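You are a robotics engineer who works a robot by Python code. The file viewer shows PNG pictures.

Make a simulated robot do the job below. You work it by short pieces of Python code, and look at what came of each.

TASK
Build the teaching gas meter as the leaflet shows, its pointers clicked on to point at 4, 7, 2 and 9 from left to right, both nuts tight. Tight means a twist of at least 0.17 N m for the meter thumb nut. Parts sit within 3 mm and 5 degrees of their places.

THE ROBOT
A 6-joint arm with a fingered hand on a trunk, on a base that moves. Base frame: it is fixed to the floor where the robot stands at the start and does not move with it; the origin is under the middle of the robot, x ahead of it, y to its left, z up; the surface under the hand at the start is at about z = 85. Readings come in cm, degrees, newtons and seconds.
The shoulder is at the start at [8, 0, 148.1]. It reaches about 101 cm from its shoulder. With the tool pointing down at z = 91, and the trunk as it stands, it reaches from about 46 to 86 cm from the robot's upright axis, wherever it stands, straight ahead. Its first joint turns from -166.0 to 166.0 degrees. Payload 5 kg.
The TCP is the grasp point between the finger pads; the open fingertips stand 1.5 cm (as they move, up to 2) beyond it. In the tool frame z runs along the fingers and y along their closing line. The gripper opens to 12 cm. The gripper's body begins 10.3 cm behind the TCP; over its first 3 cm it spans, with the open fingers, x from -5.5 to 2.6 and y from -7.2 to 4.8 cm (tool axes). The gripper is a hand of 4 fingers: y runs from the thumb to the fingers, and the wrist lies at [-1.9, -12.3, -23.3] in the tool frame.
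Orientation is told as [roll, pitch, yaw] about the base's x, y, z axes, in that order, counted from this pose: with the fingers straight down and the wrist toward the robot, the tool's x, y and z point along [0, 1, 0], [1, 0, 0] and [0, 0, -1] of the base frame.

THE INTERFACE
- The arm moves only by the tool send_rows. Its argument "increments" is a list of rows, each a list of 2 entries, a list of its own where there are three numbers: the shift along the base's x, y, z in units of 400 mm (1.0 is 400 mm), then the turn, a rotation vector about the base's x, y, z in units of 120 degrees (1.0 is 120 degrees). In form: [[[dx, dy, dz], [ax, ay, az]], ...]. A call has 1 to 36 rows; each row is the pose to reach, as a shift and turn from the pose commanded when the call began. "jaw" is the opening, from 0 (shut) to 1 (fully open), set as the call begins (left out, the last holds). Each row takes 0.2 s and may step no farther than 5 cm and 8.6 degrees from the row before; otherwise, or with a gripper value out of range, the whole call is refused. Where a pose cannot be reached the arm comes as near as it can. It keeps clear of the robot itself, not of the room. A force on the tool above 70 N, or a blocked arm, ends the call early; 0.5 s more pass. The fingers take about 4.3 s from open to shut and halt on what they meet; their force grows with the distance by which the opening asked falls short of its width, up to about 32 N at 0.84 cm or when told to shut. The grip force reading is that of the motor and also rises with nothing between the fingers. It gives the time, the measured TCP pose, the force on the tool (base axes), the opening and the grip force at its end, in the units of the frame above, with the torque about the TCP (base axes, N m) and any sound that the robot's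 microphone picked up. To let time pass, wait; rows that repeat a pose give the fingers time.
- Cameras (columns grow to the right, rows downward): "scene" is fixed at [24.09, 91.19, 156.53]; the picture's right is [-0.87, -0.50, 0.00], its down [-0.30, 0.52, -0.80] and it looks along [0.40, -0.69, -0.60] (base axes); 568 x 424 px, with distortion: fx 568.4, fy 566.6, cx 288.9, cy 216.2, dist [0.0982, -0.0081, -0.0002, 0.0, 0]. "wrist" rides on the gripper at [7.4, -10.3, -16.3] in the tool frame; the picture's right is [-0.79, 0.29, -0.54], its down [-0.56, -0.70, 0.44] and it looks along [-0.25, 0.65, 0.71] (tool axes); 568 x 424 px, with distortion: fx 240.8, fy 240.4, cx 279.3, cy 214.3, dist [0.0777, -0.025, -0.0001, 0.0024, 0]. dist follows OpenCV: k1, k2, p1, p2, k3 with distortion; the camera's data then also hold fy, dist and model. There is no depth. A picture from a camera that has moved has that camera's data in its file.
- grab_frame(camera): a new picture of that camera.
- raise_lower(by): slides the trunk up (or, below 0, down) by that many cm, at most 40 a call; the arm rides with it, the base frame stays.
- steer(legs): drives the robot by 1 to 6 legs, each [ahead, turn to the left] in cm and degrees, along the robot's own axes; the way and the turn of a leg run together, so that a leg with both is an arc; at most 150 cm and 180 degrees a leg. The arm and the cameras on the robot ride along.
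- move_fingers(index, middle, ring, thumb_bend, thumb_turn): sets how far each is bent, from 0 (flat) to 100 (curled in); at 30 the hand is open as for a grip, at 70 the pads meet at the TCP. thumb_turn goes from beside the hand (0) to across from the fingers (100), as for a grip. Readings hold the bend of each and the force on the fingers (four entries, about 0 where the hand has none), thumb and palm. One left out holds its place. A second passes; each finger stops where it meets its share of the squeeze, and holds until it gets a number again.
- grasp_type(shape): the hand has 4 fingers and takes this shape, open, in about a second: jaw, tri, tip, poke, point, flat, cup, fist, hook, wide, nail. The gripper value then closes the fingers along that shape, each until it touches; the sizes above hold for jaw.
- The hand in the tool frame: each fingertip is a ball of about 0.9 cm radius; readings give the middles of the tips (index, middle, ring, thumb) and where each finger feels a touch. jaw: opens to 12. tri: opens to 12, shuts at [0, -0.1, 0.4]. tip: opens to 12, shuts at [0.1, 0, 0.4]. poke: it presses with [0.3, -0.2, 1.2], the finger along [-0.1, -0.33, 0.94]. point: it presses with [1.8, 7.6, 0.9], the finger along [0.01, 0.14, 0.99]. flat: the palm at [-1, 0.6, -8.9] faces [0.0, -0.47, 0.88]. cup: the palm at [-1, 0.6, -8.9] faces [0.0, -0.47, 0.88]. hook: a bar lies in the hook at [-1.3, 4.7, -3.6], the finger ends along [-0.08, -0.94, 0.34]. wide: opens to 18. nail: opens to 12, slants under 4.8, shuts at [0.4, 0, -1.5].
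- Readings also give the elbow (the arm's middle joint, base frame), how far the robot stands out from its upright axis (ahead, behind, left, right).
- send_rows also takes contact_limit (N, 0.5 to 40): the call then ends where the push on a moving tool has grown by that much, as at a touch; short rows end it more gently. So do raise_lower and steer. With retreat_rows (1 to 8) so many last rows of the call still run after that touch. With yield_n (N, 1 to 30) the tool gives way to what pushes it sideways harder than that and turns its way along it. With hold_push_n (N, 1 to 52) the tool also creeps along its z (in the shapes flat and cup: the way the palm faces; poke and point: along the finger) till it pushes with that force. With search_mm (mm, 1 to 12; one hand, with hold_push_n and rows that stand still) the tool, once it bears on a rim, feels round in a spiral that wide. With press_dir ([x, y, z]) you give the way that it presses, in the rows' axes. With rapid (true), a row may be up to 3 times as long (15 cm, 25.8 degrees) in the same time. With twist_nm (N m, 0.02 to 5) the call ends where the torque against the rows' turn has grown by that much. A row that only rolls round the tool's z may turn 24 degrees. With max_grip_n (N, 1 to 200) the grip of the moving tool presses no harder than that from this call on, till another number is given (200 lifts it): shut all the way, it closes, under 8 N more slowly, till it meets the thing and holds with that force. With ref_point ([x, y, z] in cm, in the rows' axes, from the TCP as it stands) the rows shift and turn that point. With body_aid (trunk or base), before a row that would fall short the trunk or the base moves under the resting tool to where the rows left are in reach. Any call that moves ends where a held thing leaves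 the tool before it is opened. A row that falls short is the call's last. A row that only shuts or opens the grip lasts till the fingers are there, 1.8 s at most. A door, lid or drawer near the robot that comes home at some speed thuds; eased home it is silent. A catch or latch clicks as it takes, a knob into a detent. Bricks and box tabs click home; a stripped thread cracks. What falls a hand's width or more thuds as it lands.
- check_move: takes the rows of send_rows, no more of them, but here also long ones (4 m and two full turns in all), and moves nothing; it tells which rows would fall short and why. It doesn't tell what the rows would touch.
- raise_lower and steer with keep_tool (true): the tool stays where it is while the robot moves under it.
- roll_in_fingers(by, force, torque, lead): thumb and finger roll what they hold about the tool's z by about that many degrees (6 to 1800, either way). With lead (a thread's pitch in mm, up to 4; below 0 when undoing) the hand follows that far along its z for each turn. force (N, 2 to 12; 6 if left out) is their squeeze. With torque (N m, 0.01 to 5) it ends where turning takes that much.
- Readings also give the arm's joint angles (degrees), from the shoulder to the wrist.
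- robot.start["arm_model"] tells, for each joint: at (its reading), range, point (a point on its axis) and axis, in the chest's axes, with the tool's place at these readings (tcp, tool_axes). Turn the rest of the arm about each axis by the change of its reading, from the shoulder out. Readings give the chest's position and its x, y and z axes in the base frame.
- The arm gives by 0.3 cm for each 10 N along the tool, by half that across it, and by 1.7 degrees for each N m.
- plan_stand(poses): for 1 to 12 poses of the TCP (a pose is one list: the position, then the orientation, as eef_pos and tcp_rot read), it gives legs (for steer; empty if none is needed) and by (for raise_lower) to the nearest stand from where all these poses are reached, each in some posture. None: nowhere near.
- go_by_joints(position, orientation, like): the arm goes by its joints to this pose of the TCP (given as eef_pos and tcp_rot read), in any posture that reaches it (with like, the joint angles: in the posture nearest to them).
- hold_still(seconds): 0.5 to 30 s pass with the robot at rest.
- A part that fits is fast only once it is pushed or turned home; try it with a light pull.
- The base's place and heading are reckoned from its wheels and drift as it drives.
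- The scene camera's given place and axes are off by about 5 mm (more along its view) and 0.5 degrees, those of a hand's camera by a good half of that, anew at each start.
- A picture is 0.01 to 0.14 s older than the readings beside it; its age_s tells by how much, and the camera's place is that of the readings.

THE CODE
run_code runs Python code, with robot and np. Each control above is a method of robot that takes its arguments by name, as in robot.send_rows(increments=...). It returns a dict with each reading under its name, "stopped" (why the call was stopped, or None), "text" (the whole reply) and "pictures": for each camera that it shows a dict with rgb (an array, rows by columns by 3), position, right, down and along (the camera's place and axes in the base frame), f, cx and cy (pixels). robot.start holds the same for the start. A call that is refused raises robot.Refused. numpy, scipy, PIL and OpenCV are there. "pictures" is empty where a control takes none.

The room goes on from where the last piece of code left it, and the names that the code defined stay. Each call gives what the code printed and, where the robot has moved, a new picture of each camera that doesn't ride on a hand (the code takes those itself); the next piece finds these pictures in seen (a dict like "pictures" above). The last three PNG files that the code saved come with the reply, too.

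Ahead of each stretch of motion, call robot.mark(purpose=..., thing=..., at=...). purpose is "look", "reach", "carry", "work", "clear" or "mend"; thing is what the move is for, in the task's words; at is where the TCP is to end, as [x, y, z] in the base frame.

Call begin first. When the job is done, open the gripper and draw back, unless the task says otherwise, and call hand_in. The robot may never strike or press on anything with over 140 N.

Request:
begin()

```text
The code runs in /workdir/runs/start0.
t: 0.0
eef_pos: [54.55, 6.17, 113.38]
tcp_rot: [0.1, -0.1, 0.0]
contact_force: [0.5, 0.3, 0.1]
ft_torque: [-0.01, -0.02, -0.03]
width: 11.98
grasp_force: 0.0
shape: jaw
bend: [30.0, 30.0, 30.0, 30.0, 97.0]
finger forces: [0.0, 0.1, 0.1, 0.0, 0.0, 0.0]
fingertips: [[0.75, 6.73, 0.38], [-1.35, 6.93, 0.46], [-3.57, 6.9, -0.03], [0.07, -6.85, 0.19]]
joint angles: [-7.0, 14.0, 0.0, 134.8, -4.6, -112.0, 3.9]
elbow: [21.42, 1.74, 109.32]
trunk travel left (down, up): [-76.0, 8.0]
robot x, y, heading: [0.62, -0.16, -0.1]
stands out: [63.7, 29.6, 33.8, 33.8]
chest position: [0.07, -0.03, 147.97]
chest axes: [[1.0, 0.0, -0.0001], [0.0, 1.0, 0.0], [0.0001, 0.0, 1.0]]
at 0 s; pictures: scene
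```

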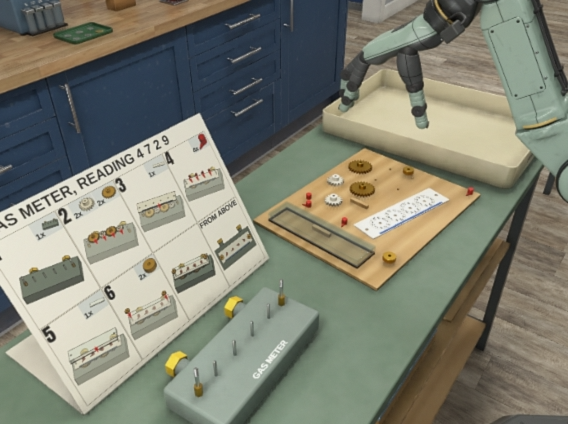

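```python
import numpy as np, cv2, json
from PIL import Image
print(robot.start.keys())
for k,v in robot.start.items():
    if k not in('pictures',): print(k, v)
s=robot.grab_frame(camera='scene'); w=robot.grab_frame(camera='wrist')
print(s.keys())
S=s['pictures']['scene']; W=w['pictures']['wrist']
print({k:v for k,v in S.items() if k!='rgb'}); print({k:v for k,v in W.items() if k!='rgb'})
def up(img,box,k,name):
    x0,y0,x1,y1=box
    c=img[y0:y1,x0:x1]
    c=cv2.resize(c,None,fx=k,fy=k,interpolation=cv2.INTER_CUBIC)
    Image.fromarray(c).save(name)
up(S['rgb'],(0,100,290,424),4,'a.png')
up(S['rgb'],(240,130,500,300),5,'b.png')
up(W['rgb'],(0,0,568,424),2,'c.png')
```

```text
dict_keys(['stopped', 'text', 't', 'eef_pos', 'tcp_rot', 'contact_force', 'ft_torque', 'width', 'grasp_force', 'shape', 'bend', 'finger forces', 'fingertips', 'joint angles', 'elbow', 'trunk travel left (down, up)', 'robot x, y, heading', 'stands out', 'chest position', 'chest axes', 'pictures', 'arm_model'])
stopped None
text t: 0.0
eef_pos: [54.55, 6.17, 113.38]
tcp_rot: [0.1, -0.1, 0.0]
contact_force: [0.5, 0.3, 0.1]
ft_torque: [-0.01, -0.02, -0.03]
width: 11.98
grasp_force: 0.0
shape: jaw
bend: [30.0, 30.0, 30.0, 30.0, 97.0]
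finger forces: [0.0, 0.1, 0.1, 0.0, 0.0, 0.0]
fingertips: [[0.75, 6.73, 0.38], [-1.35, 6.93, 0.46], [-3.57, 6.9, -0.03], [0.07, -6.85, 0.19]]
joint angles: [-7.0, 14.0, 0.0, 134.8, -4.6, -112.0, 3.9]
elbow: [21.42, 1.74, 109.32]
trunk travel left (down, up): [-76.0, 8.0]
robot x, y, heading: [0.62, -0.16, -0.1]
stands out: [63.7, 29.6, 33.8, 33.8]
chest position: [0.07, -0.03, 147.97]
chest axes: [[1.0, 0.0, -0.0001], [0.0, 1.0, 0.0], [0.0001, 0.0, 1.0]]
t 0.0
eef_pos [54.55, 6.17, 113.38]
tcp_rot [0.1, -0.1, 0.0]
contact_force [0.5, 0.3, 0.1]
ft_torque [-0.01, -0.02, -0.03]
width 11.98
grasp_force 0.0
shape jaw
bend [30.0, 30.0, 30.0, 30.0, 97.0]
finger forces [0.0, 0.1, 0.1, 0.0, 0.0, 0.0]
fingertips [[0.75, 6.73, 0.38], [-1.35, 6.93, 0.46], [-3.57, 6.9, -0.03], [0.07, -6.85, 0.19]]
joint angles [-7.0, 14.0, 0.0, 134.8, -4.6, -112.0, 3.9]
elbow [21.42, 1.74, 109.32]
trunk travel left (down, up) [-76.0, 8.0]
robot x, y, heading [0.62, -0.16, -0.1]
stands out [63.7, 29.6, 33.8, 33.8]
chest position [0.07, -0.03, 147.97]
chest axes [[1.0, 0.0, -0.0001], [0.0, 1.0, 0.0], [0.0001, 0.0, 1.0]]
arm_model {'at': [-7.05, 14.04, 0.0, 134.85, -4.56, -112.03, 3.93], 'range': [[-164.0, 164.0], [-66.0, 124.0], [0.0, 0.0], [2.0, 147.0], [-164.0, 164.0], [-115.0, 115.0], [-172.0, 172.0]], 'point': [[7.99, 0.0, 10.51], [7.99, 0.0, 0.01], [10.93, 0.36, -11.84], [21.52, 1.67, -38.55], [30.39, 2.77, -31.24], [42.24, 4.23, -11.45], [46.45, 4.23, -17.04]], 'axis': [[0.0001, 0.0, -1.0], [0.1227, -0.9924, 0.0], [0.0, 0.0, 0.0], [0.1227, -0.9924, 0.0], [0.5128, 0.0634, 0.8561], [0.0547, -0.9977, 0.0411], [0.6018, 0.0001, -0.7986]], 'slides': [False, False, False, False, False, False, False], 'tcp': [54.53, 6.18, -34.75], 'tool_axes': [[0.0, 1.0, 0.0001], [1.0, 0.0, 0.0], [0.0, 0.0001, -1.0]]}
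dict_keys(['stopped', 'text', 'taken', 'pictures'])
{'position': array([ 24.09,  91.19, 156.53]), 'right': array([-0.8673, -0.4978,  0.    ]), 'down': array([-0.2981,  0.5194, -0.8008]), 'along': array([ 0.3987, -0.6946, -0.5989]), 'f': 568.4, 'cx': 288.9, 'cy': 216.2, 'fy': 566.6, 'dist': array([ 0.0982, -0.0081, -0.0002,  0.    ,  0.    ]), 'model': 'radial', 'age_s': 0.017}
{'position': array([ 44.12,  13.62, 129.71]), 'right': array([ 0.2883, -0.7887,  0.5431]), 'down': array([-0.7006, -0.5603, -0.4419]), 'along': array([ 0.6528, -0.253 , -0.7141]), 'f': 240.8, 'cx': 279.3, 'cy': 214.3, 'fy': 240.4, 'dist': array([ 0.0777, -0.025 , -0.0001,  0.0024,  0.    ]), 'model': 'radial', 'age_s': 0.025}
at 0 s; pictures: a.png, b.png, c.png
```

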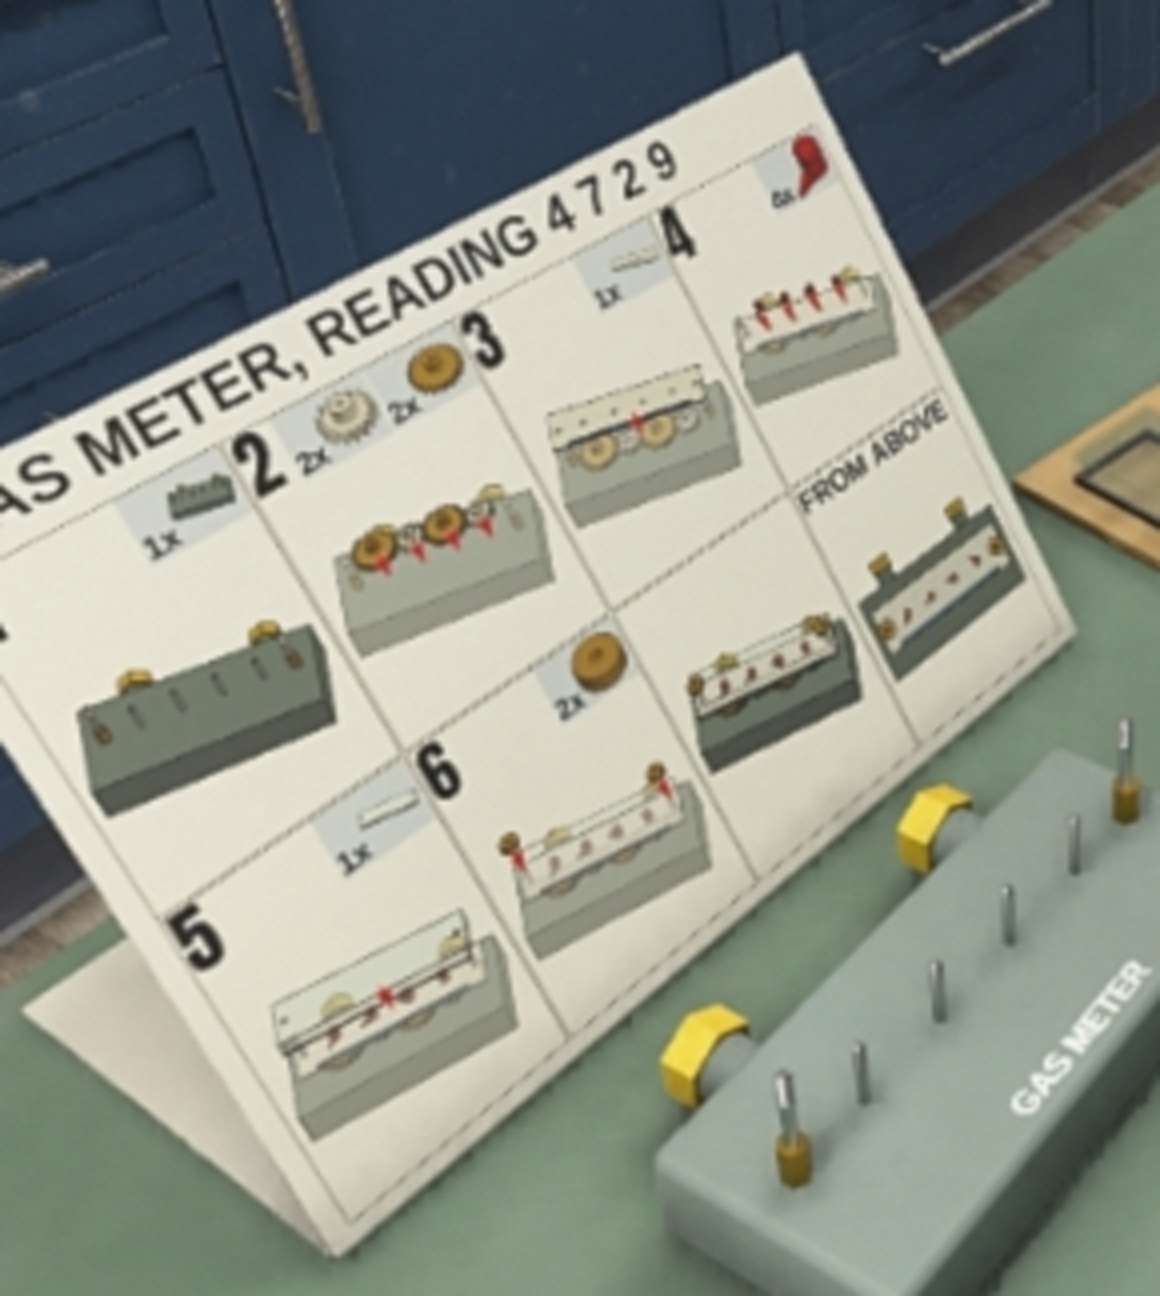

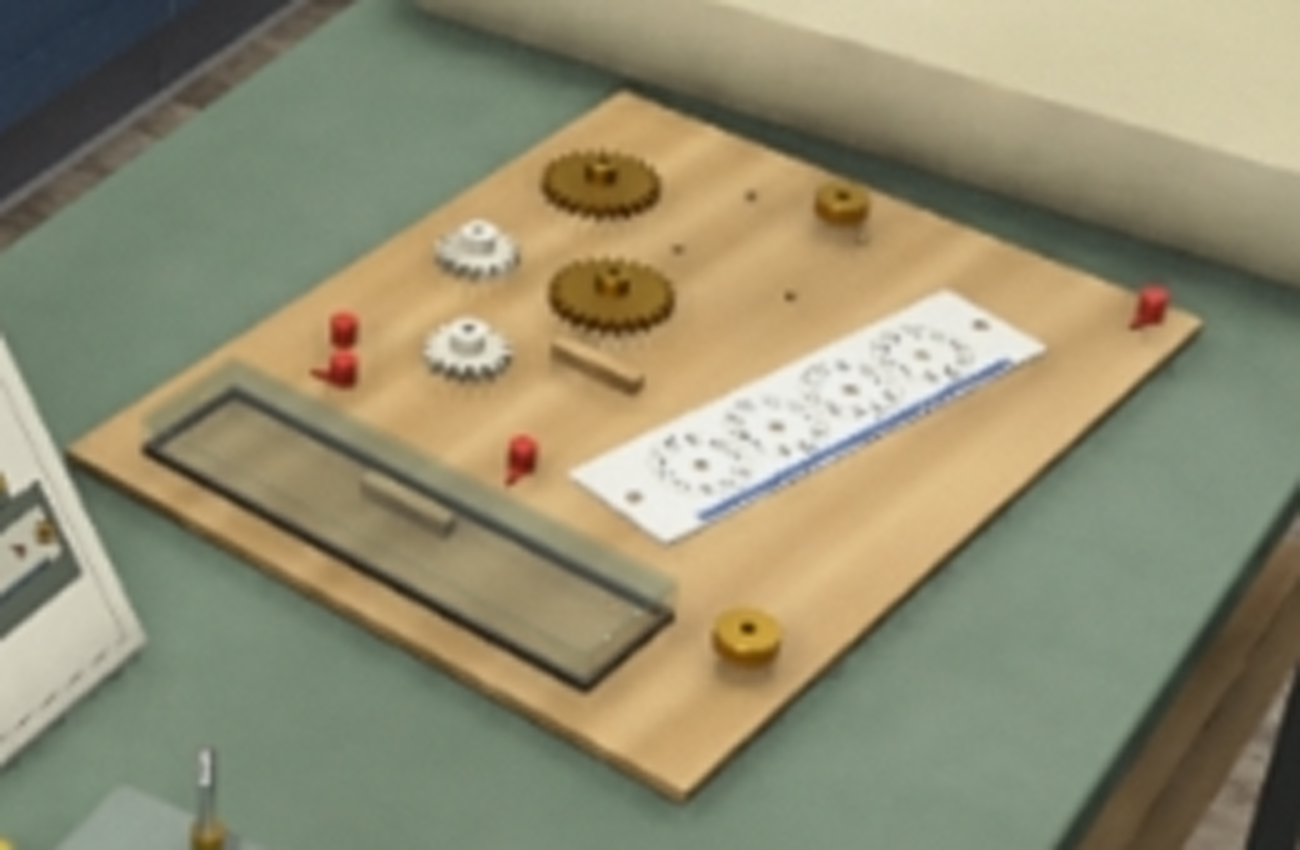

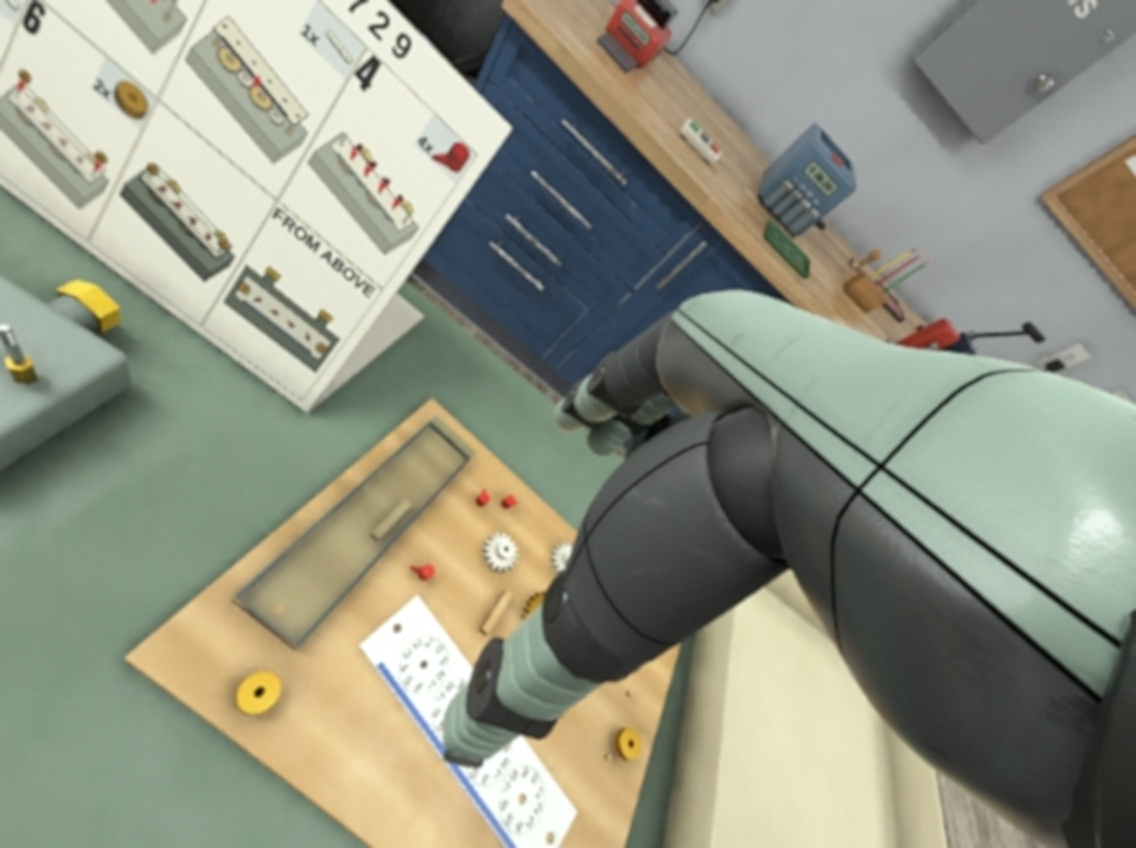

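```python
import time
def avg(cam,n=8):
    fs=[robot.grab_frame(camera=cam)['pictures'][cam] for _ in range(n)]
    P=dict(fs[0]); A=np.mean([f['rgb'].astype(np.float32) for f in fs],0)
    P['rgb']=np.clip(A+0.5,0,255).astype(np.uint8); P['sd']=float(np.std([f['rgb'].astype(np.float32) for f in fs],0).mean())
    return P
def Kof(P): return np.array([[P['f'],0,P['cx']],[0,P['fy'],P['cy']],[0,0,1.]])
def Rof(P): return np.array([P['right'],P['down'],P['along']],float)
def ray(P,uv):
    uv=np.array(uv,float).reshape(-1,1,2)
    n=cv2.undistortPointsIter(uv,Kof(P),np.array(P['dist'],float),None,None,(3,100,1e-10)).reshape(-1,2)
    d=np.c_[n,np.ones(len(n))]@Rof(P)
    return d/np.linalg.norm(d,axis=1)[:,None]
def onz(P,uv,z):
    d=ray(P,uv); c=np.array(P['position'])
    r=c+d*((z-c[2])/d[:,2])[:,None]
    return r[0] if len(r)==1 else r
def proj(P,X):
    X=np.array(X,float).reshape(-1,3)
    c=(X-np.array(P['position']))@Rof(P).T
    u,_=cv2.projectPoints(c.reshape(-1,1,3),np.zeros(3),np.zeros(3),Kof(P),np.array(P['dist'],float))
    u=u.reshape(-1,2)
    return u[0] if len(u)==1 else u
def tri(obs):
    A=np.zeros((3,3));b=np.zeros(3)
    for P,uv in obs:
        d=ray(P,uv)[0];M=np.eye(3)-np.outer(d,d);A+=M;b+=M@np.array(P['position'])
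    X=np.linalg.solve(A,b)
    return X,[np.round(proj(P,X)-np.array(uv),1) for P,uv in obs]
t0=time.time()
S0=avg('scene',10);W0=avg('wrist',10);print(S0['sd'],W0['sd'],time.time()-t0)
up(S0['rgb'],(150,260,330,424),6,'a.png')
up(S0['rgb'],(160,200,280,310),9,'b.png')
up(W0['rgb'],(40,20,250,200),6,'c.png')
```

```text
0.7060321569442749 4.839329719543457 9.72806167602539
at 0 s; pictures: a.png, b.png, c.png
```

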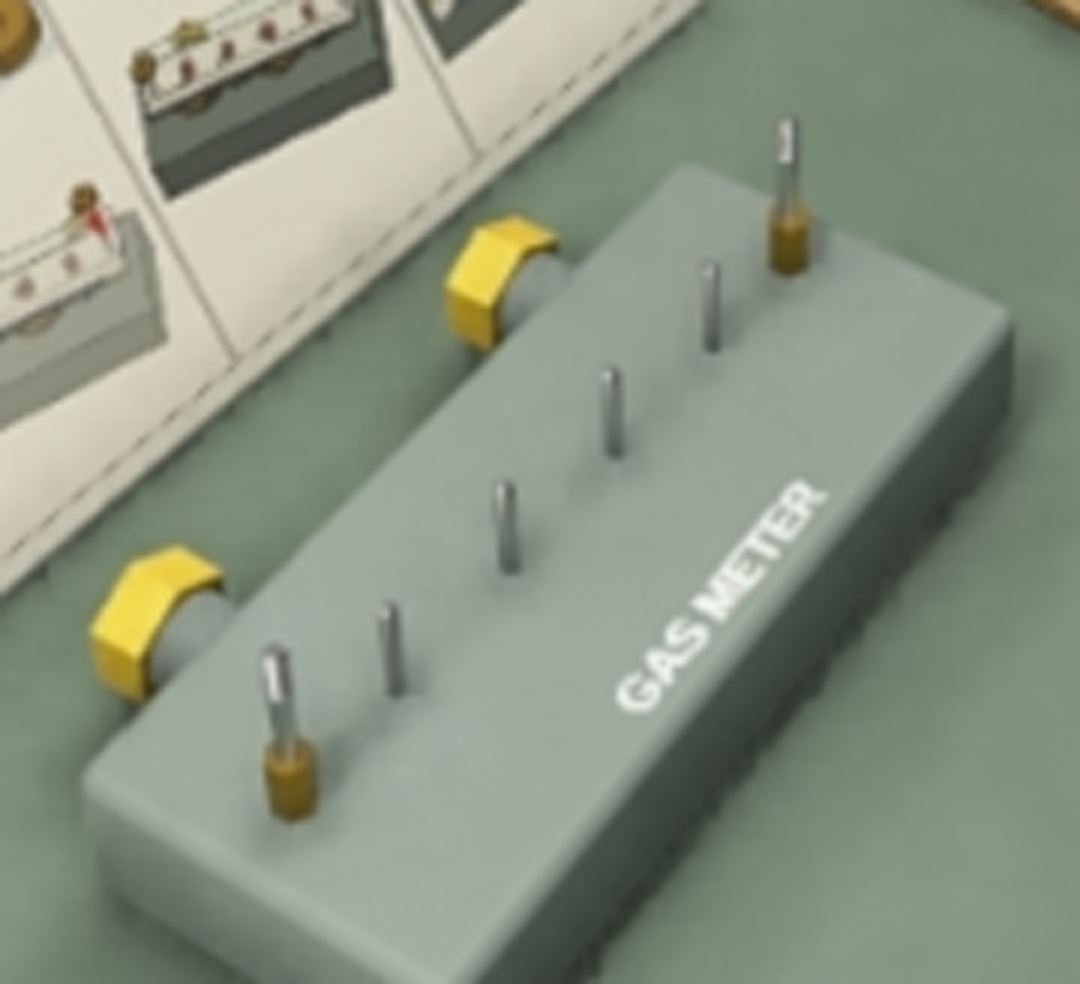

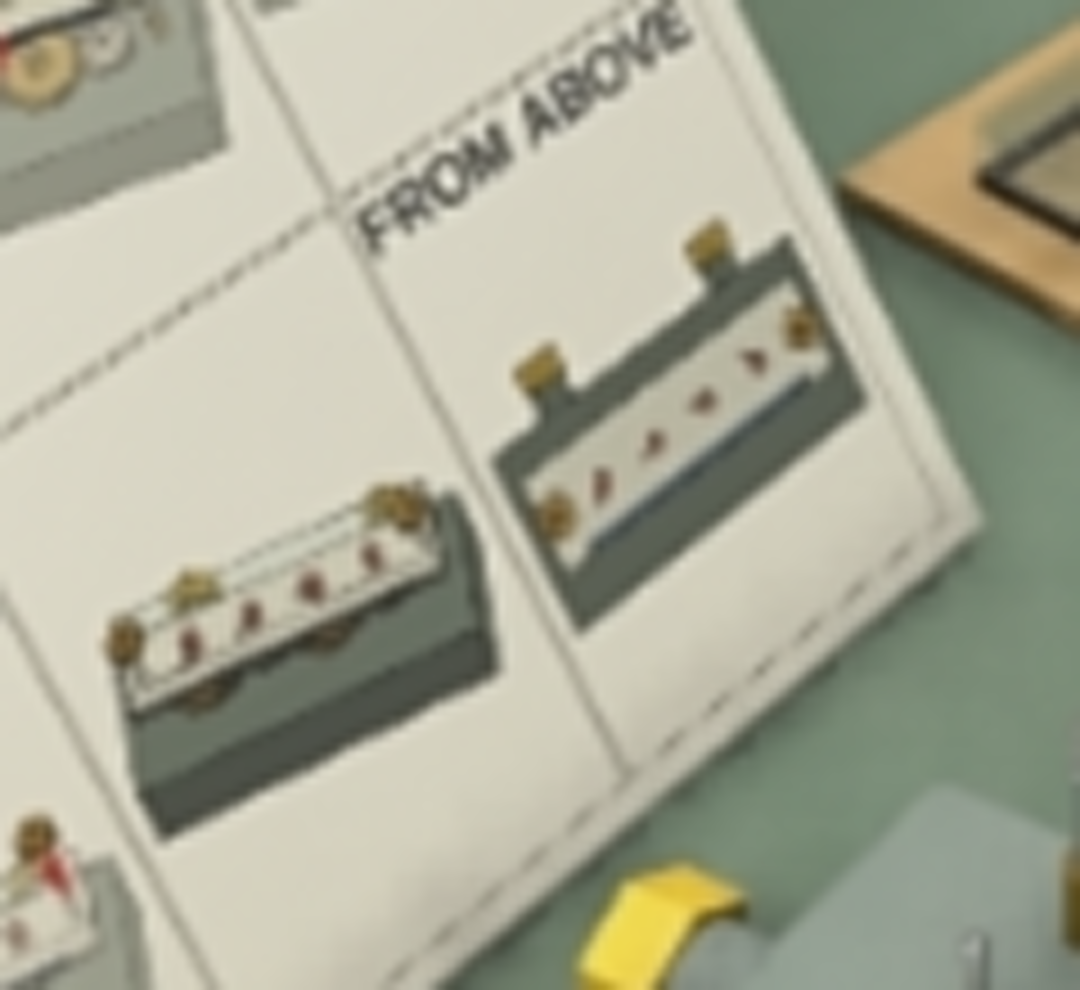

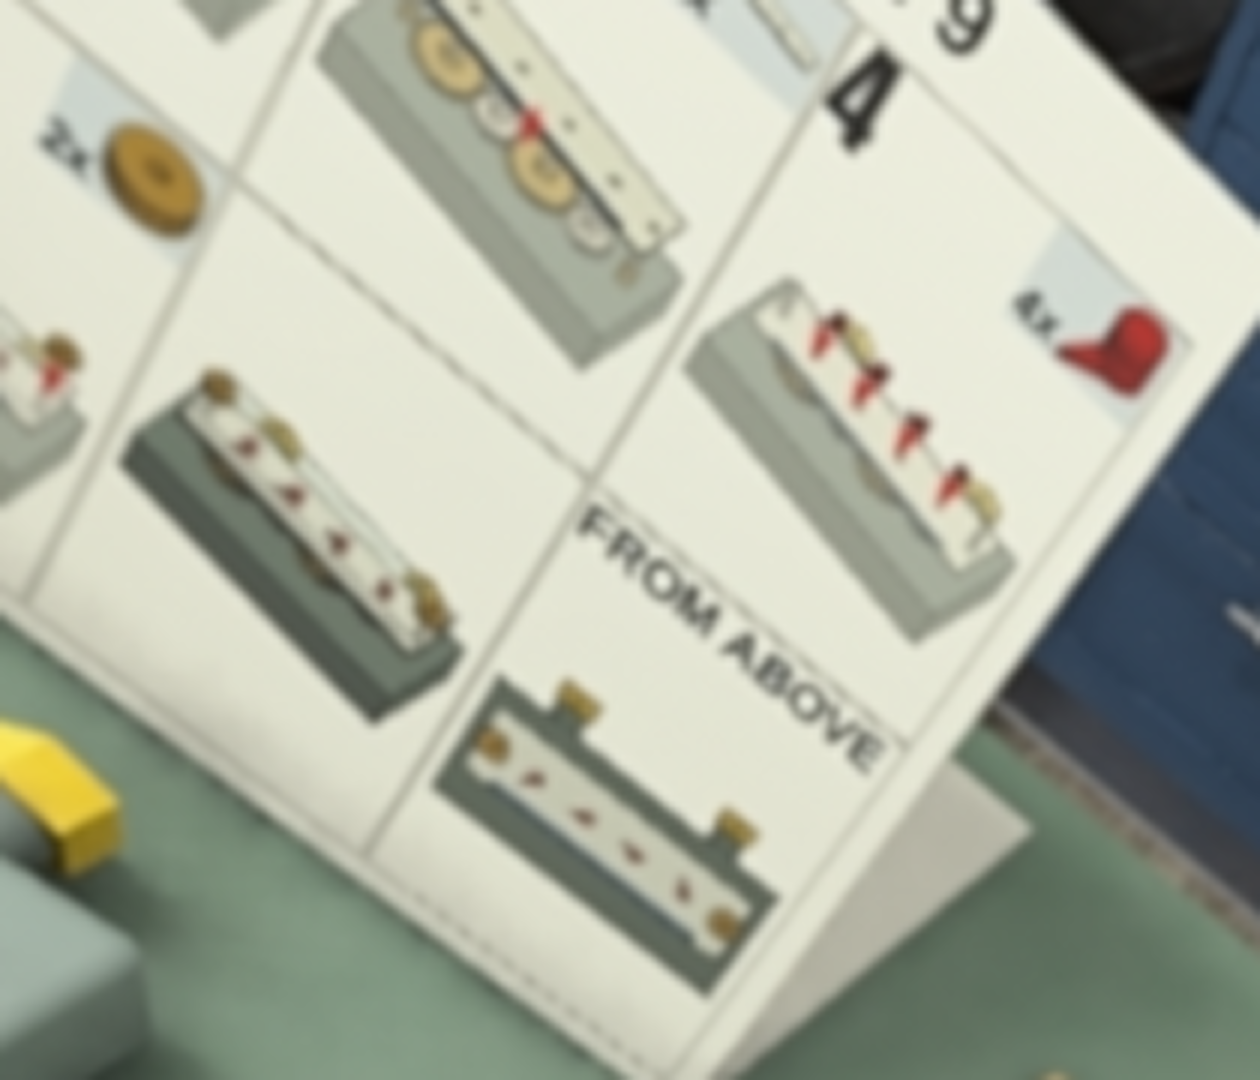

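```python
def upg(img,box,k,name,step=10,marks=None):
    x0,y0,x1,y1=[int(v) for v in box]
    x0=max(0,x0);y0=max(0,y0);x1=min(img.shape[1],x1);y1=min(img.shape[0],y1)
    c=cv2.resize(img[y0:y1,x0:x1],None,fx=k,fy=k,interpolation=cv2.INTER_CUBIC).copy()
    for x in range((x0//step+1)*step,x1,step):
        X=int((x-x0+0.5)*k); cv2.line(c,(X,0),(X,8),(255,255,0),1); cv2.putText(c,str(x),(X-12,22),0,0.42,(255,255,0),1)
    for y in range((y0//step+1)*step,y1,step):
        Y=int((y-y0+0.5)*k); cv2.line(c,(0,Y),(8,Y),(255,255,0),1); cv2.putText(c,str(y),(10,Y+4),0,0.42,(255,255,0),1)
    if marks is not None:
        for m in np.array(marks).reshape(-1,2):
            cv2.circle(c,(int(round((m[0]-x0+0.5)*k)),int(round((m[1]-y0+0.5)*k))),1,(0,255,255),-1)
    Image.fromarray(c).save(name)
    print(name,'u=%.2f+X/%g, v=%.2f+Y/%g'%(x0-0.5,k,y0-0.5,k))
W0=avg('wrist',24)
upg(S0['rgb'],(250,145,390,260),9,'a.png')
upg(S0['rgb'],(345,155,490,295),8,'b.png')
upg(W0['rgb'],(55,190,335,424),5,'c.png')
```

```text
a.png u=249.50+X/9, v=144.50+Y/9
b.png u=344.50+X/8, v=154.50+Y/8
c.png u=54.50+X/5, v=189.50+Y/5
at 0 s; pictures: a.png, b.png, c.png
```

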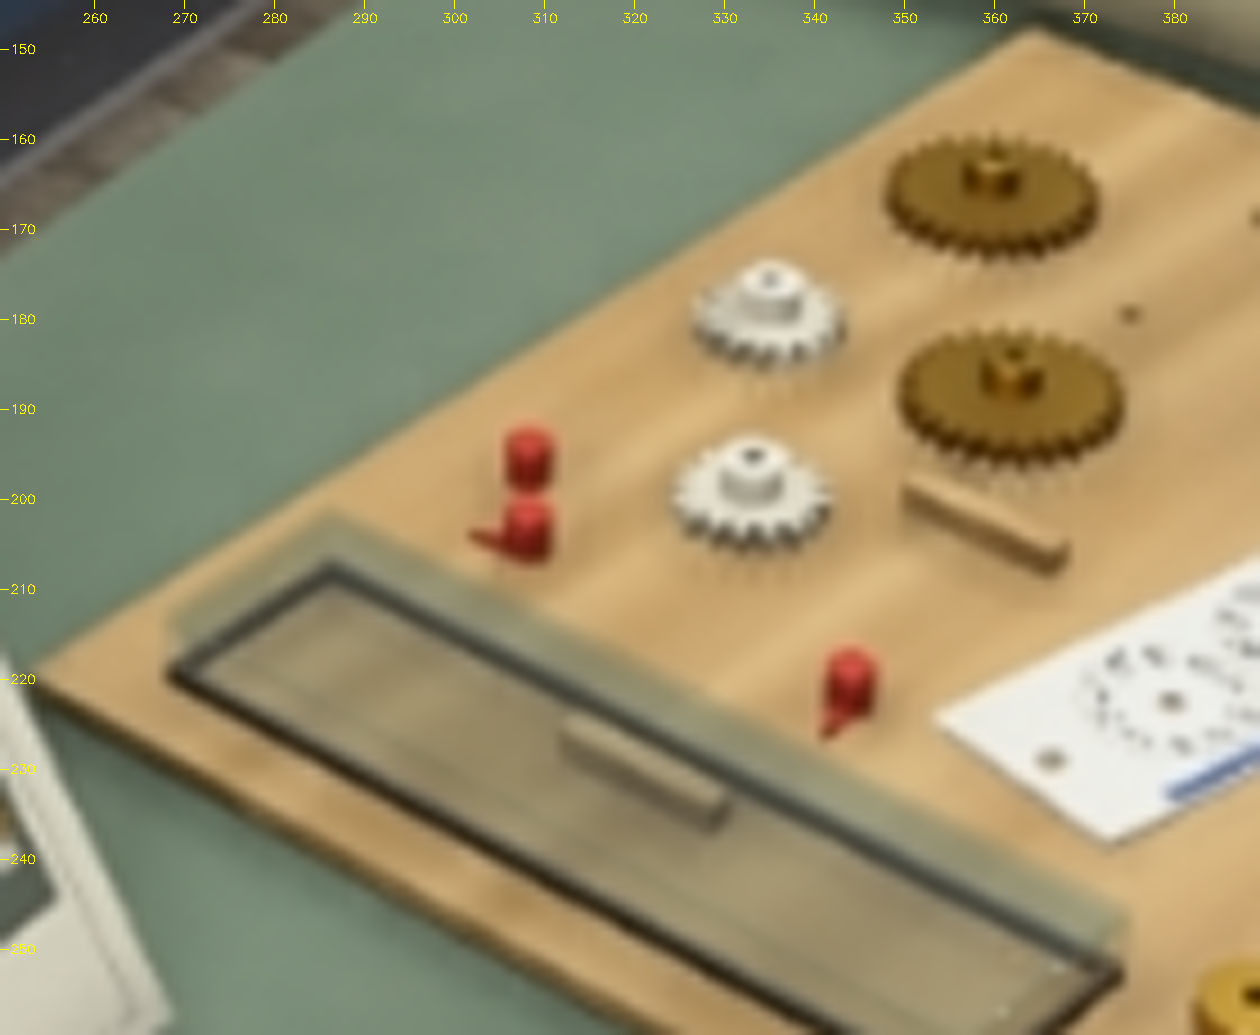

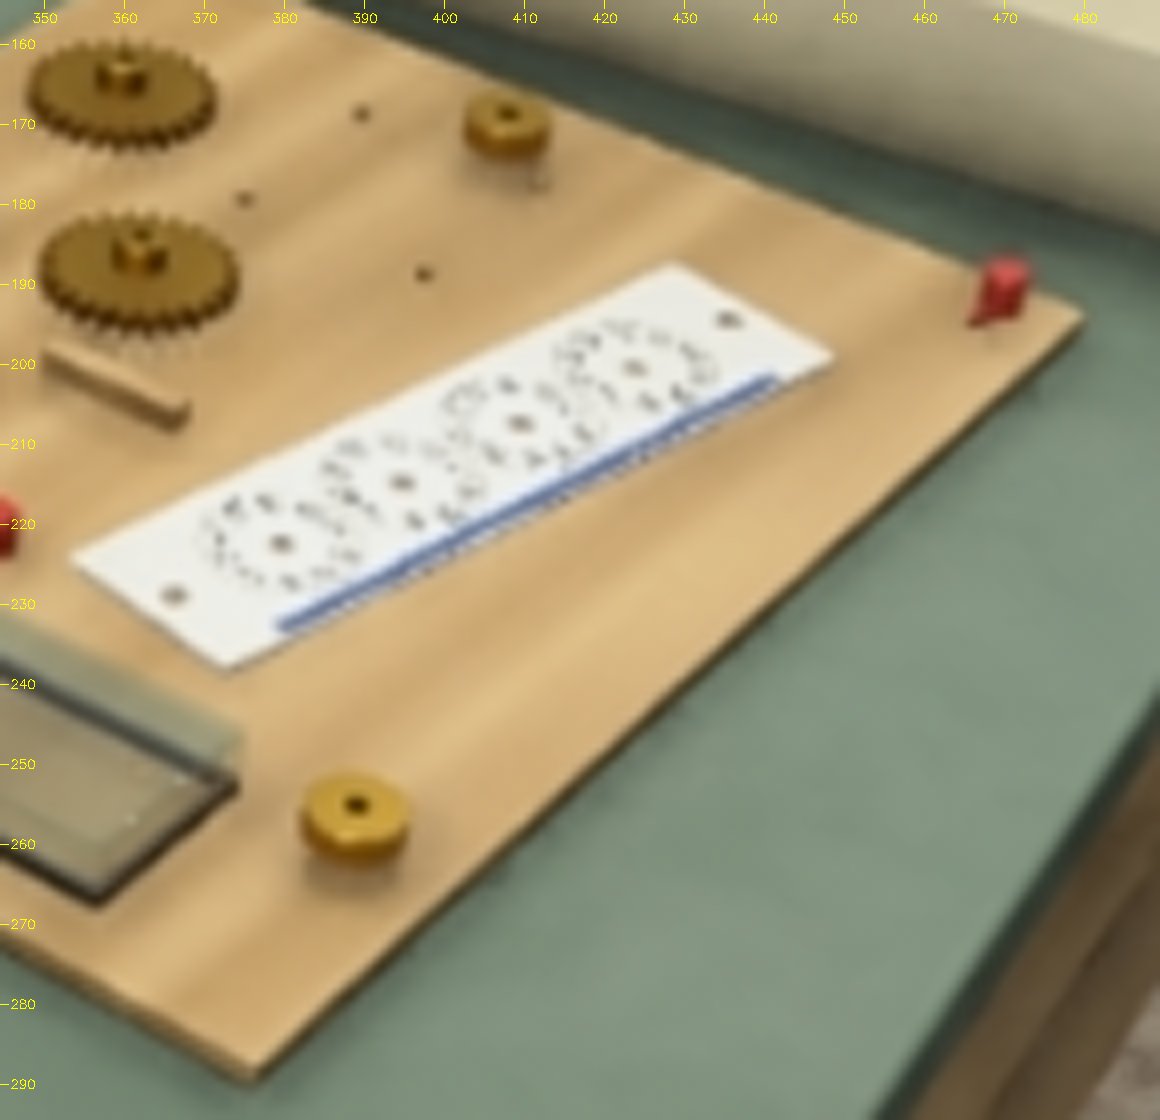

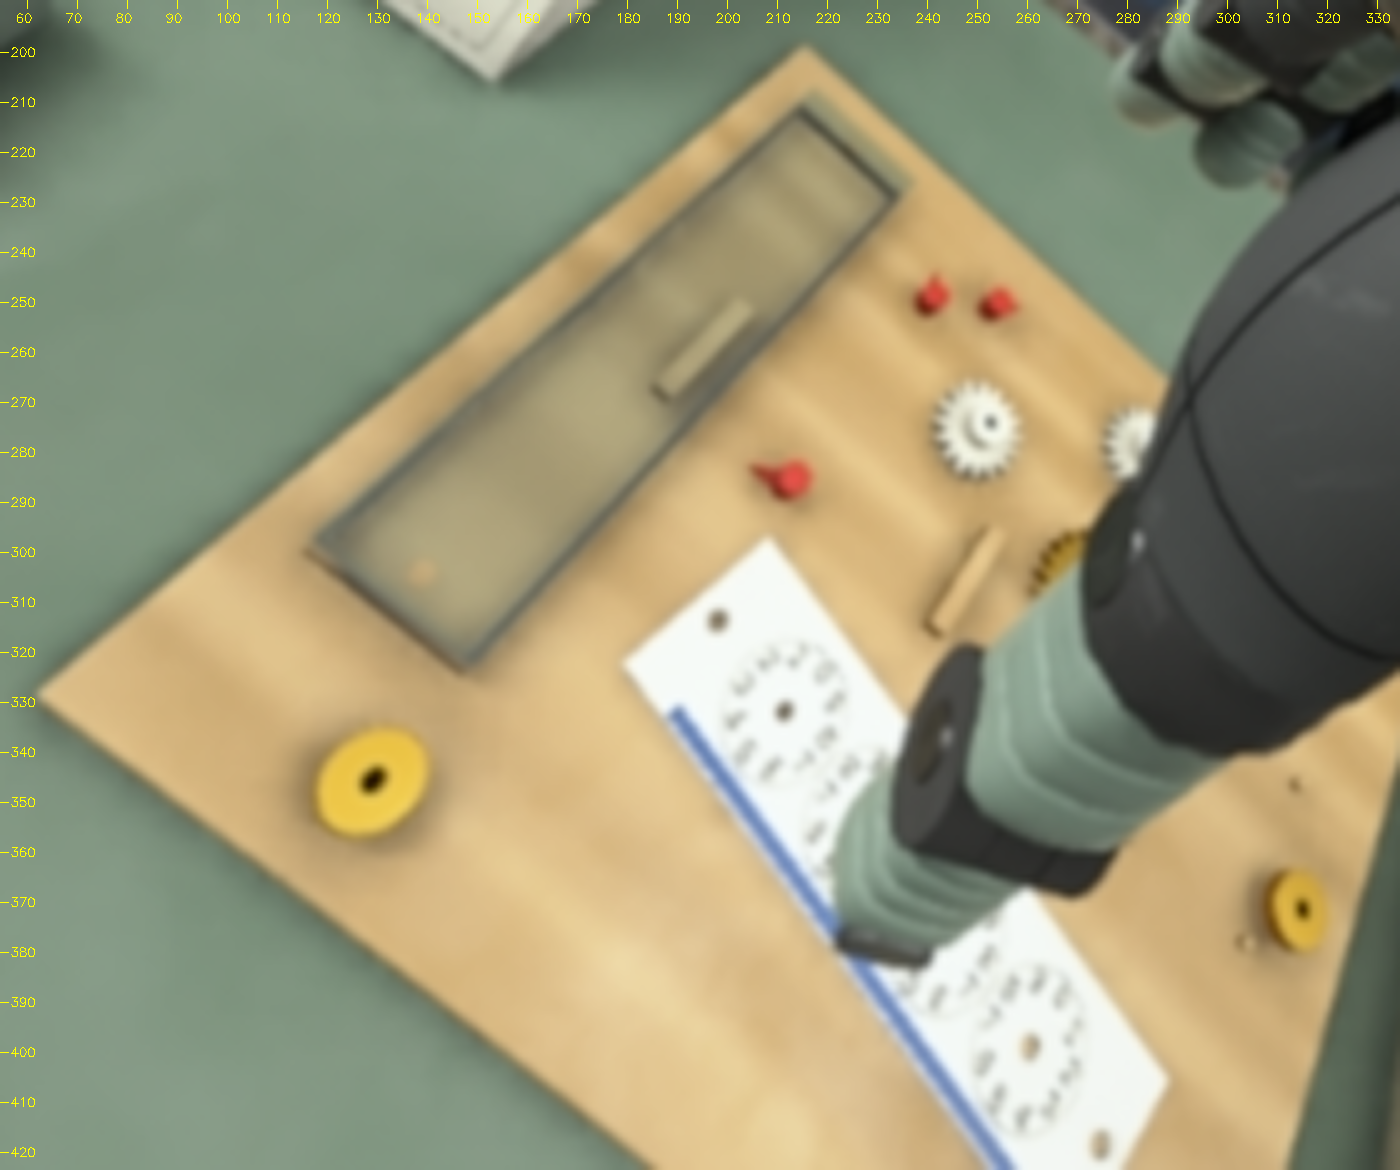

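```python
A_=lambda X,Y:(249.5+X/9,144.5+Y/9)
B_=lambda X,Y:(344.5+X/8,154.5+Y/8)
C_=lambda X,Y:(54.5+X/5,189.5+Y/5)
pairs={
'cornerFL':(A_(30,675),C_(804,43)),
'cornerNL':(B_(251,1070),C_(36,692)),
'nut1':(B_(357,804),C_(373,779)),
'nut2':(B_(508,113),C_(1303,909)),
'white1':(A_(753,456),C_(990,423)),
'ptrA':(A_(851,664),C_(795,478)),
'ptrB':(A_(528,511),C_(935,295)),
'ptrC':(A_(529,441),C_(1000,302)),
'holeL':(B_(175,595),C_(717,620)),
'hole1':(B_(282,543),C_(784,711)),
'hole4':(B_(634,368),C_(1031,1047)),
'holeR':(B_(729,320),C_(1101,1145)),
'plc1':(B_(66,557),C_(769,535)),
'plc2':(B_(227,669),C_(621,662)),
'plc3':(B_(673,260),C_(1171,1079)),
'cov1':(A_(166,677),C_(799,104)),
}
for k,(a,b) in pairs.items():
    X,r=tri([(S0,a),(W0,b)]);print(k,X.round(2),r)
upg(W0['rgb'],(0,120,100,240),9,'c.png')
for nm,p in dict(studL=(197.9,394),p1=(215.6,374.5),p2=(234.5,354),p3=(252,335),p4=(268.4,317),studR=(281,303.5),c1=(163,390),c2=(264,286),c3=(319,311)).items():
    print(nm,onz(S0,p,89).round(2))
```

```text
cornerFL [77.49 13.27 85.3 ] [array([-0.2, -0.2]), array([-0.1,  0.2])]
cornerNL [47.16 19.36 85.17] [array([1.3, 0.3]), array([ 1.2, -2. ])]
nut1 [48.07 11.24 86.57] [array([1.1, 0.2]), array([ 0.7, -1.8])]
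nut2 [ 56.3  -21.12  85.56] [array([0.7, 0.2]), array([ 0. , -1.1])]
white1 [66.04 -1.22 86.61] [array([0.3, 0.2]), array([ 0.2, -0.4])]
ptrA [60.53  4.74 86.28] [array([0.6, 0.3]), array([ 0.3, -0.8])]
ptrB [69.83  3.09 86.29] [array([0.3, 0.3]), array([ 0.2, -0.4])]
ptrC [71.3   0.34 86.17] [array([0.3, 0.2]), array([ 0.2, -0.3])]
holeL [55.52  4.67 85.43] [array([0.7, 0.3]), array([ 0.3, -1. ])]
hole1 [54.06  1.18 85.35] [array([0.7, 0.2]), array([ 0.3, -1. ])]
hole4 [ 48.96 -11.47  84.93] [array([1.2, 0.1]), array([ 0.1, -2. ])]
holeR [ 47.46 -14.89  85.  ] [array([1.2, 0. ]), array([-0.1, -2.2])]
plc1 [58.69  4.4  85.27] [array([0.5, 0.2]), array([ 0.2, -0.6])]
plc2 [53.21  6.77 85.44] [array([0.7, 0.2]), array([ 0.4, -1. ])]
plc3 [ 49.83 -17.17  84.87] [array([1. , 0.1]), array([-0.1, -1.8])]
cov1 [74.56 11.98 85.46] [array([-0., -0.]), array([-0.,  0.])]
c.png u=-0.50+X/9, v=119.50+Y/9
studL [59.43 54.95 89.  ]
p1 [59.23 51.1  89.  ]
p2 [58.96 46.73 89.  ]
p3 [58.69 42.35 89.  ]
p4 [58.45 37.91 89.  ]
studR [58.22 34.34 89.  ]
c1 [64.07 56.79 89.  ]
c2 [62.82 32.22 89.  ]
c3 [52.04 32.72 89.  ]
at 0 s; pictures: c.png
```

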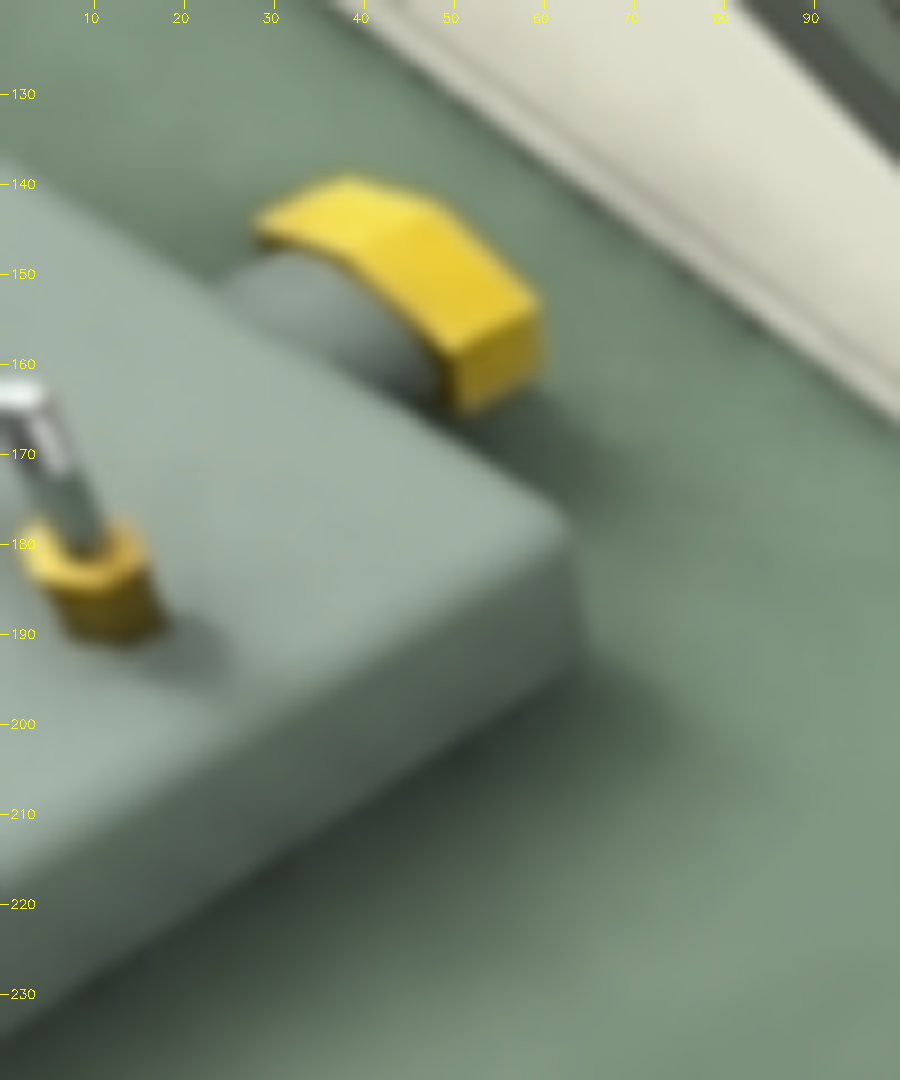

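```python
from scipy.spatial.transform import Rotation as Rot
from scipy.optimize import least_squares
print('studR top',tri([(S0,(149.5+789/6,259.5+124/6)),(W0,(-0.5+18/9,119.5+396/9))]))
print('studR collar top',tri([(S0,(149.5+789/6,259.5+212/6)),(W0,(-0.5+83/9,119.5+553/9))]))
print('leaflet top right',tri([(S0,(199.5,112.5)),(W0,(256,64))]))
print('leaflet bottom right',tri([(S0,(268.8,258)),(W0,(153,206))]))
print('leaflet bottom left',onz(S0,(83.5,414),84.7))
print('ptrD',onz(S0,B_(1006,270),86.3),'brass',onz(S0,A_(995,152),86.6),onz(S0,A_(1014,354),86.6),'white2',onz(S0,A_(770,279),86.6))
print('tray',onz(S0,[(323,130),(510,188)],84.7),'table edge',onz(S0,[(380,415),(530,175)],84.7))
AM=robot.start['arm_model']
R0=np.array([[0,1,0],[1,0,0],[0,0,-1.]]).T
def Rtool(rpy): return Rot.from_euler('xyz',rpy,degrees=True).as_matrix()@R0
JI=[0,1,3,4,5,6]
def fk(q):
    R=np.eye(3);t=np.zeros(3);pts=[]
    for i in range(7):
        a=np.array(AM['axis'][i]);p=np.array(AM['point'][i])
        pts.append(R@p+t)
        if np.linalg.norm(a)<.5: continue
        Ri=Rot.from_rotvec(a/np.linalg.norm(a)*np.radians(q[i]-AM['at'][i])).as_matrix()
        t=R@(p-Ri@p)+t;R=R@Ri
    return R@np.array(AM['tcp'])+t,R@np.array(AM['tool_axes']).T,pts
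def ik(pos,rpy,cz=148.05,q0=None):
    q0=np.array(AM['at'] if q0 is None else q0,float)
    Rt=Rtool(rpy);pt=np.array(pos)-np.array([0,0,cz])
    def f(x):
        q=np.zeros(7);q[JI]=x;p,R,_=fk(q)
        return np.r_[p-pt,30*Rot.from_matrix(R@Rt.T).as_rotvec()]
    r=least_squares(f,q0[JI]);q=np.zeros(7);q[JI]=r.x
    rg=np.array(AM['range']);m=min(np.minimum(q-rg[:,0],rg[:,1]-q)[JI])
    return q,np.linalg.norm(r.fun),m
places=dict(studL=(59.4,55,93),p1=(59.2,51.1,90),p4=(58.4,38,90),mid=(58.8,44.6,91),brass2=(68,-19,86),white1=(66,-1,86),ptrD=(40,-21,86),ptrDup=(40,-21,96),nut1=(48,11,86),plate=(51.5,-5,86),cover=(62,11,86),coverup=(62,11,98),ptrC=(71.3,.3,86))
for cz in (148,140,132):
    print('chest',cz)
    for k,p in places.items():
        o=[]
        for y in (-90,-60,-40,-20,0,20,40,60,80,100):
            q,e,m=ik(p,(0,0,y),cz);o.append('%5.0f'%m if e<.05 else '    x')
        print('%8s'%k,''.join(o))
```

```text
studR top (array([57.94792954, 34.57318517, 94.48096764]), [array([0.4, 0.3]), array([ 0.5, -0.6])])
studR collar top (array([57.93871559, 34.46046698, 91.08253226]), [array([1. , 0.6]), array([ 1.1, -1.3])])
leaflet top right (array([ 83.25325116,  19.73582275, 111.12127616]), [array([-0.2, -0.7]), array([-0.6,  0.6])])
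leaflet bottom right (array([68.40721842, 21.58482132, 84.79400621]), [array([0.3, 0.2]), array([ 0.2, -0.4])])
leaflet bottom left [73.77601422 63.06428955 84.7       ]
ptrD [ 41.56210812 -18.86088475  86.3       ] brass [ 66.87679214 -16.98126055  86.6       ] [62.53030567 -8.44418006 86.6       ] white2 [69.26072998 -8.5478247  86.6       ]
tray [[ 83.07627141 -29.65929136  84.7       ]
 [ 34.4573161  -25.72919179  84.7       ]] table edge [[ 37.08060966  42.52371157  84.7       ]
 [ 31.83161963 -33.35892714  84.7       ]]
chest 148
   studL     x    x    x    x   36   48   51   46   32    x
      p1     x    x    x   21   45   54   56   51   39    x
      p4     x   19   25   33   42   49   51   48   41   34
     mid     x    x   29   35   43   50   53   51   46   41
  brass2    32   46   54   58   55   49   42   27    x    x
  white1    20   34   44   52   55   51   43   35   27   25
    ptrD    27   32   31   33   36   27   16    6   -2   -9
  ptrDup    12   17   16   18   22   13    3   -7  -15  -23
    nut1     0   16   28   37   35   35   38   33   22   12
   plate    12   30   40   38   38   42   33   22   12    4
   cover    12   25   36   46   52   53   47   38   29   21
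 coverup    -4   10   19   28   33   33   29   21   13    5
    ptrC    28   38   47   55   58   55   49   42   16    x
chest 140
   studL     x    x    x   33   37   43   47   47   45   28
      p1     x    x    x   31   38   44   47   47   43   38
      p4     7    7   14   23   31   37   39   36   30   23
     mid     x   14   17   24   32   38   41   39   35   29
  brass2    21   34   41   45   43   37   30   23   21    x
  white1     9   23   32   39   42   39   32   24   16   10
    ptrD    15   20   19   21   24   16    6   -4  -13  -20
  ptrDup     1    8    6    8   11    2   -7  -16  -24  -32
    nut1   -10    5   17   25   23   24   27   22   12    2
   plate     2   19   28   26   27   30   22   12    2   -7
   cover     1   15   25   34   39   40   35   27   18   10
 coverup   -12    1    9   16   20   20   17   11    4   -3
    ptrC    15   27   35   42   45   43   37   30   23   18
chest 132
   studL     x    x    x   22   28   33   36   36   34   31
      p1     x    x   16   21   27   33   36   36   33   29
      p4    -8   -2    5   13   20   25   27   25   20   14
     mid     x    3    8   15   22   27   30   28   25   19
  brass2    11   23   30   32   31   26   20   13    8    8
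  white1    -0   13   21   27   29   27   21   14    6   -0
    ptrD     4   10    9   10   14    5   -5  -14  -22  -30
  ptrDup   -11   -2   -1    0   -4   -9  -16  -23  -31  -40
    nut1   -20   -5    5   15   13   14   17   10    1   -8
   plate    -8    7   17   16   17   18   10    2   -7  -16
   cover    -8    5   14   22   27   27   23   16    9    1
 coverup   -19   -8   -1    4    8    8    6    2   -4  -11
    ptrC     5   17   25   30   33   31   26   20   13    8
at 0 s; pictures: none, as the robot has not moved
```

```python
import pickle
from scipy.interpolate import PchipInterpolator
LAST=robot.start
KEYS=['t','eef_pos','tcp_rot','contact_force','ft_torque','width','grasp_force','finger forces','fingertips']
def show(r,full=False):
    global LAST
    if 'eef_pos' in r: LAST=r
    skip=('joint angles','elbow','trunk travel','robot x','stands out','chest ','shape')
    print('; '.join(l for l in r['text'].split('\n') if full or not l.startswith(skip)), '| stopped:',r['stopped'])
    return r
def rows_for(wps,vmax=4.0,wmax=7.0,nmin=2,start=None):
    # wps: list of [x,y,z,yaw] or [x,y,z,roll,pitch,yaw]; smooth path through them
    st=np.r_[LAST['eef_pos'],LAST['tcp_rot']] if start is None else np.array(start,float)
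    P=[st]+[np.array(w if len(w)==6 else [w[0],w[1],w[2],0,0,w[3]],float) for w in wps]
    P=np.array(P);d=np.diff(P,axis=0)
    seg=np.maximum(np.maximum(np.linalg.norm(d[:,:3],axis=1)/vmax,np.linalg.norm(d[:,3:],axis=1)/wmax),1e-3)
    s=np.r_[0,np.cumsum(seg**0.7)];f=PchipInterpolator(s,P)
    for n in range(nmin,37):
        u=np.arange(n+1)/n;e=0.25*u+0.75*(0.5-0.5*np.cos(np.pi*u))
        Q=f(e*s[-1]);dd=np.diff(Q,axis=0)
        if np.linalg.norm(dd[:,:3],axis=1).max()<=vmax and np.linalg.norm(dd[:,3:],axis=1).max()<=wmax: break
    Rs=Rot.from_euler('xyz',st[3:],degrees=True)
    return [[list((q[:3]-st[:3])/40),list((Rot.from_euler('xyz',q[3:],degrees=True)*Rs.inv()).as_rotvec(degrees=True)/120)] for q in Q[1:]]
def go(wps,vmax=4.0,wmax=7.0,nmin=2,**kw):
    rows=rows_for(wps,vmax,wmax,nmin)
    return show(robot.send_rows(increments=rows,**kw))
def rel(d,rv=(0,0,0),n=2,hold=0,**kw):
    rows=[[list(np.array(d,float)*(i+1)/n/40),list(np.array(rv,float)*(i+1)/n/120)] for i in range(n)]
    rows+= [rows[-1]]*hold
    return show(robot.send_rows(increments=rows,**kw))
PICS={}
def snap(name,nw=16,ns=4):
    W=avg('wrist',nw);S=avg('scene',ns)
    rd={k:v for k,v in LAST.items() if k not in('pictures','arm_model')}
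    W['rd']=rd;S['rd']=rd
    PICS[name]=(W,S);pickle.dump(PICS,open('pics.pkl','wb'))
    return W,S
W0['rd']=S0['rd']={k:v for k,v in LAST.items() if k not in('pictures','arm_model')};PICS['start']=(W0,S0)
robot.mark(purpose='reach',thing='brass gear',at=[62.5,-8.8,86])
show(robot.grasp_type(shape='nail'))
r=go([[62.5,-8.8,95,0]],jaw=2.8/12,nmin=12)
print(r['pictures'].keys())
W1,S1=snap('g1_hi')
upg(W1['rgb'],(0,0,568,424),2,'a.png',50)
upg(W1['rgb'],(150,200,370,424),5,'b.png')
```

```text
t: 0.9; eef_pos: [54.54, 6.17, 113.39]; tcp_rot: [0.1, -0.1, 0.0]; contact_force: [0.7, -0.5, 0.5]; ft_torque: [0.02, 0.03, 0.01]; width: 11.6; grasp_force: 0.1; bend: [32.0, 90.0, 94.0, 30.0, 97.0]; finger forces: [0.1, 0.1, 0.1, 0.1, 0.0, 0.0]; fingertips: [[0.04, 6.38, 0.47], [-1.2, -0.45, -5.01], [-3.34, -0.93, -6.27], [0.05, -7.0, 0.31]] | stopped: None
t: 3.8; eef_pos: [62.36, -8.93, 94.82]; tcp_rot: [0.2, -0.1, 0.0]; contact_force: [-0.1, 0.7, 0.8]; ft_torque: [0.01, 0.02, 0.0]; width: 2.75; grasp_force: 0.1; bend: [71.0, 93.0, 95.0, 48.0, 100.0]; finger forces: [0.0, 0.0, 0.0, 0.0, 0.0, 0.0]; fingertips: [[0.38, 2.22, -1.5], [-1.18, -0.35, -5.61], [-3.32, -0.78, -6.67], [0.35, -2.41, -1.58]]; joints allow a turn about the tool's z of: [110.0, -110.0] | stopped: None
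dict_keys([])
a.png u=-0.50+X/2, v=-0.50+Y/2
b.png u=149.50+X/5, v=199.50+Y/5
at 4 s; pictures: scene, a.png, b.png
```

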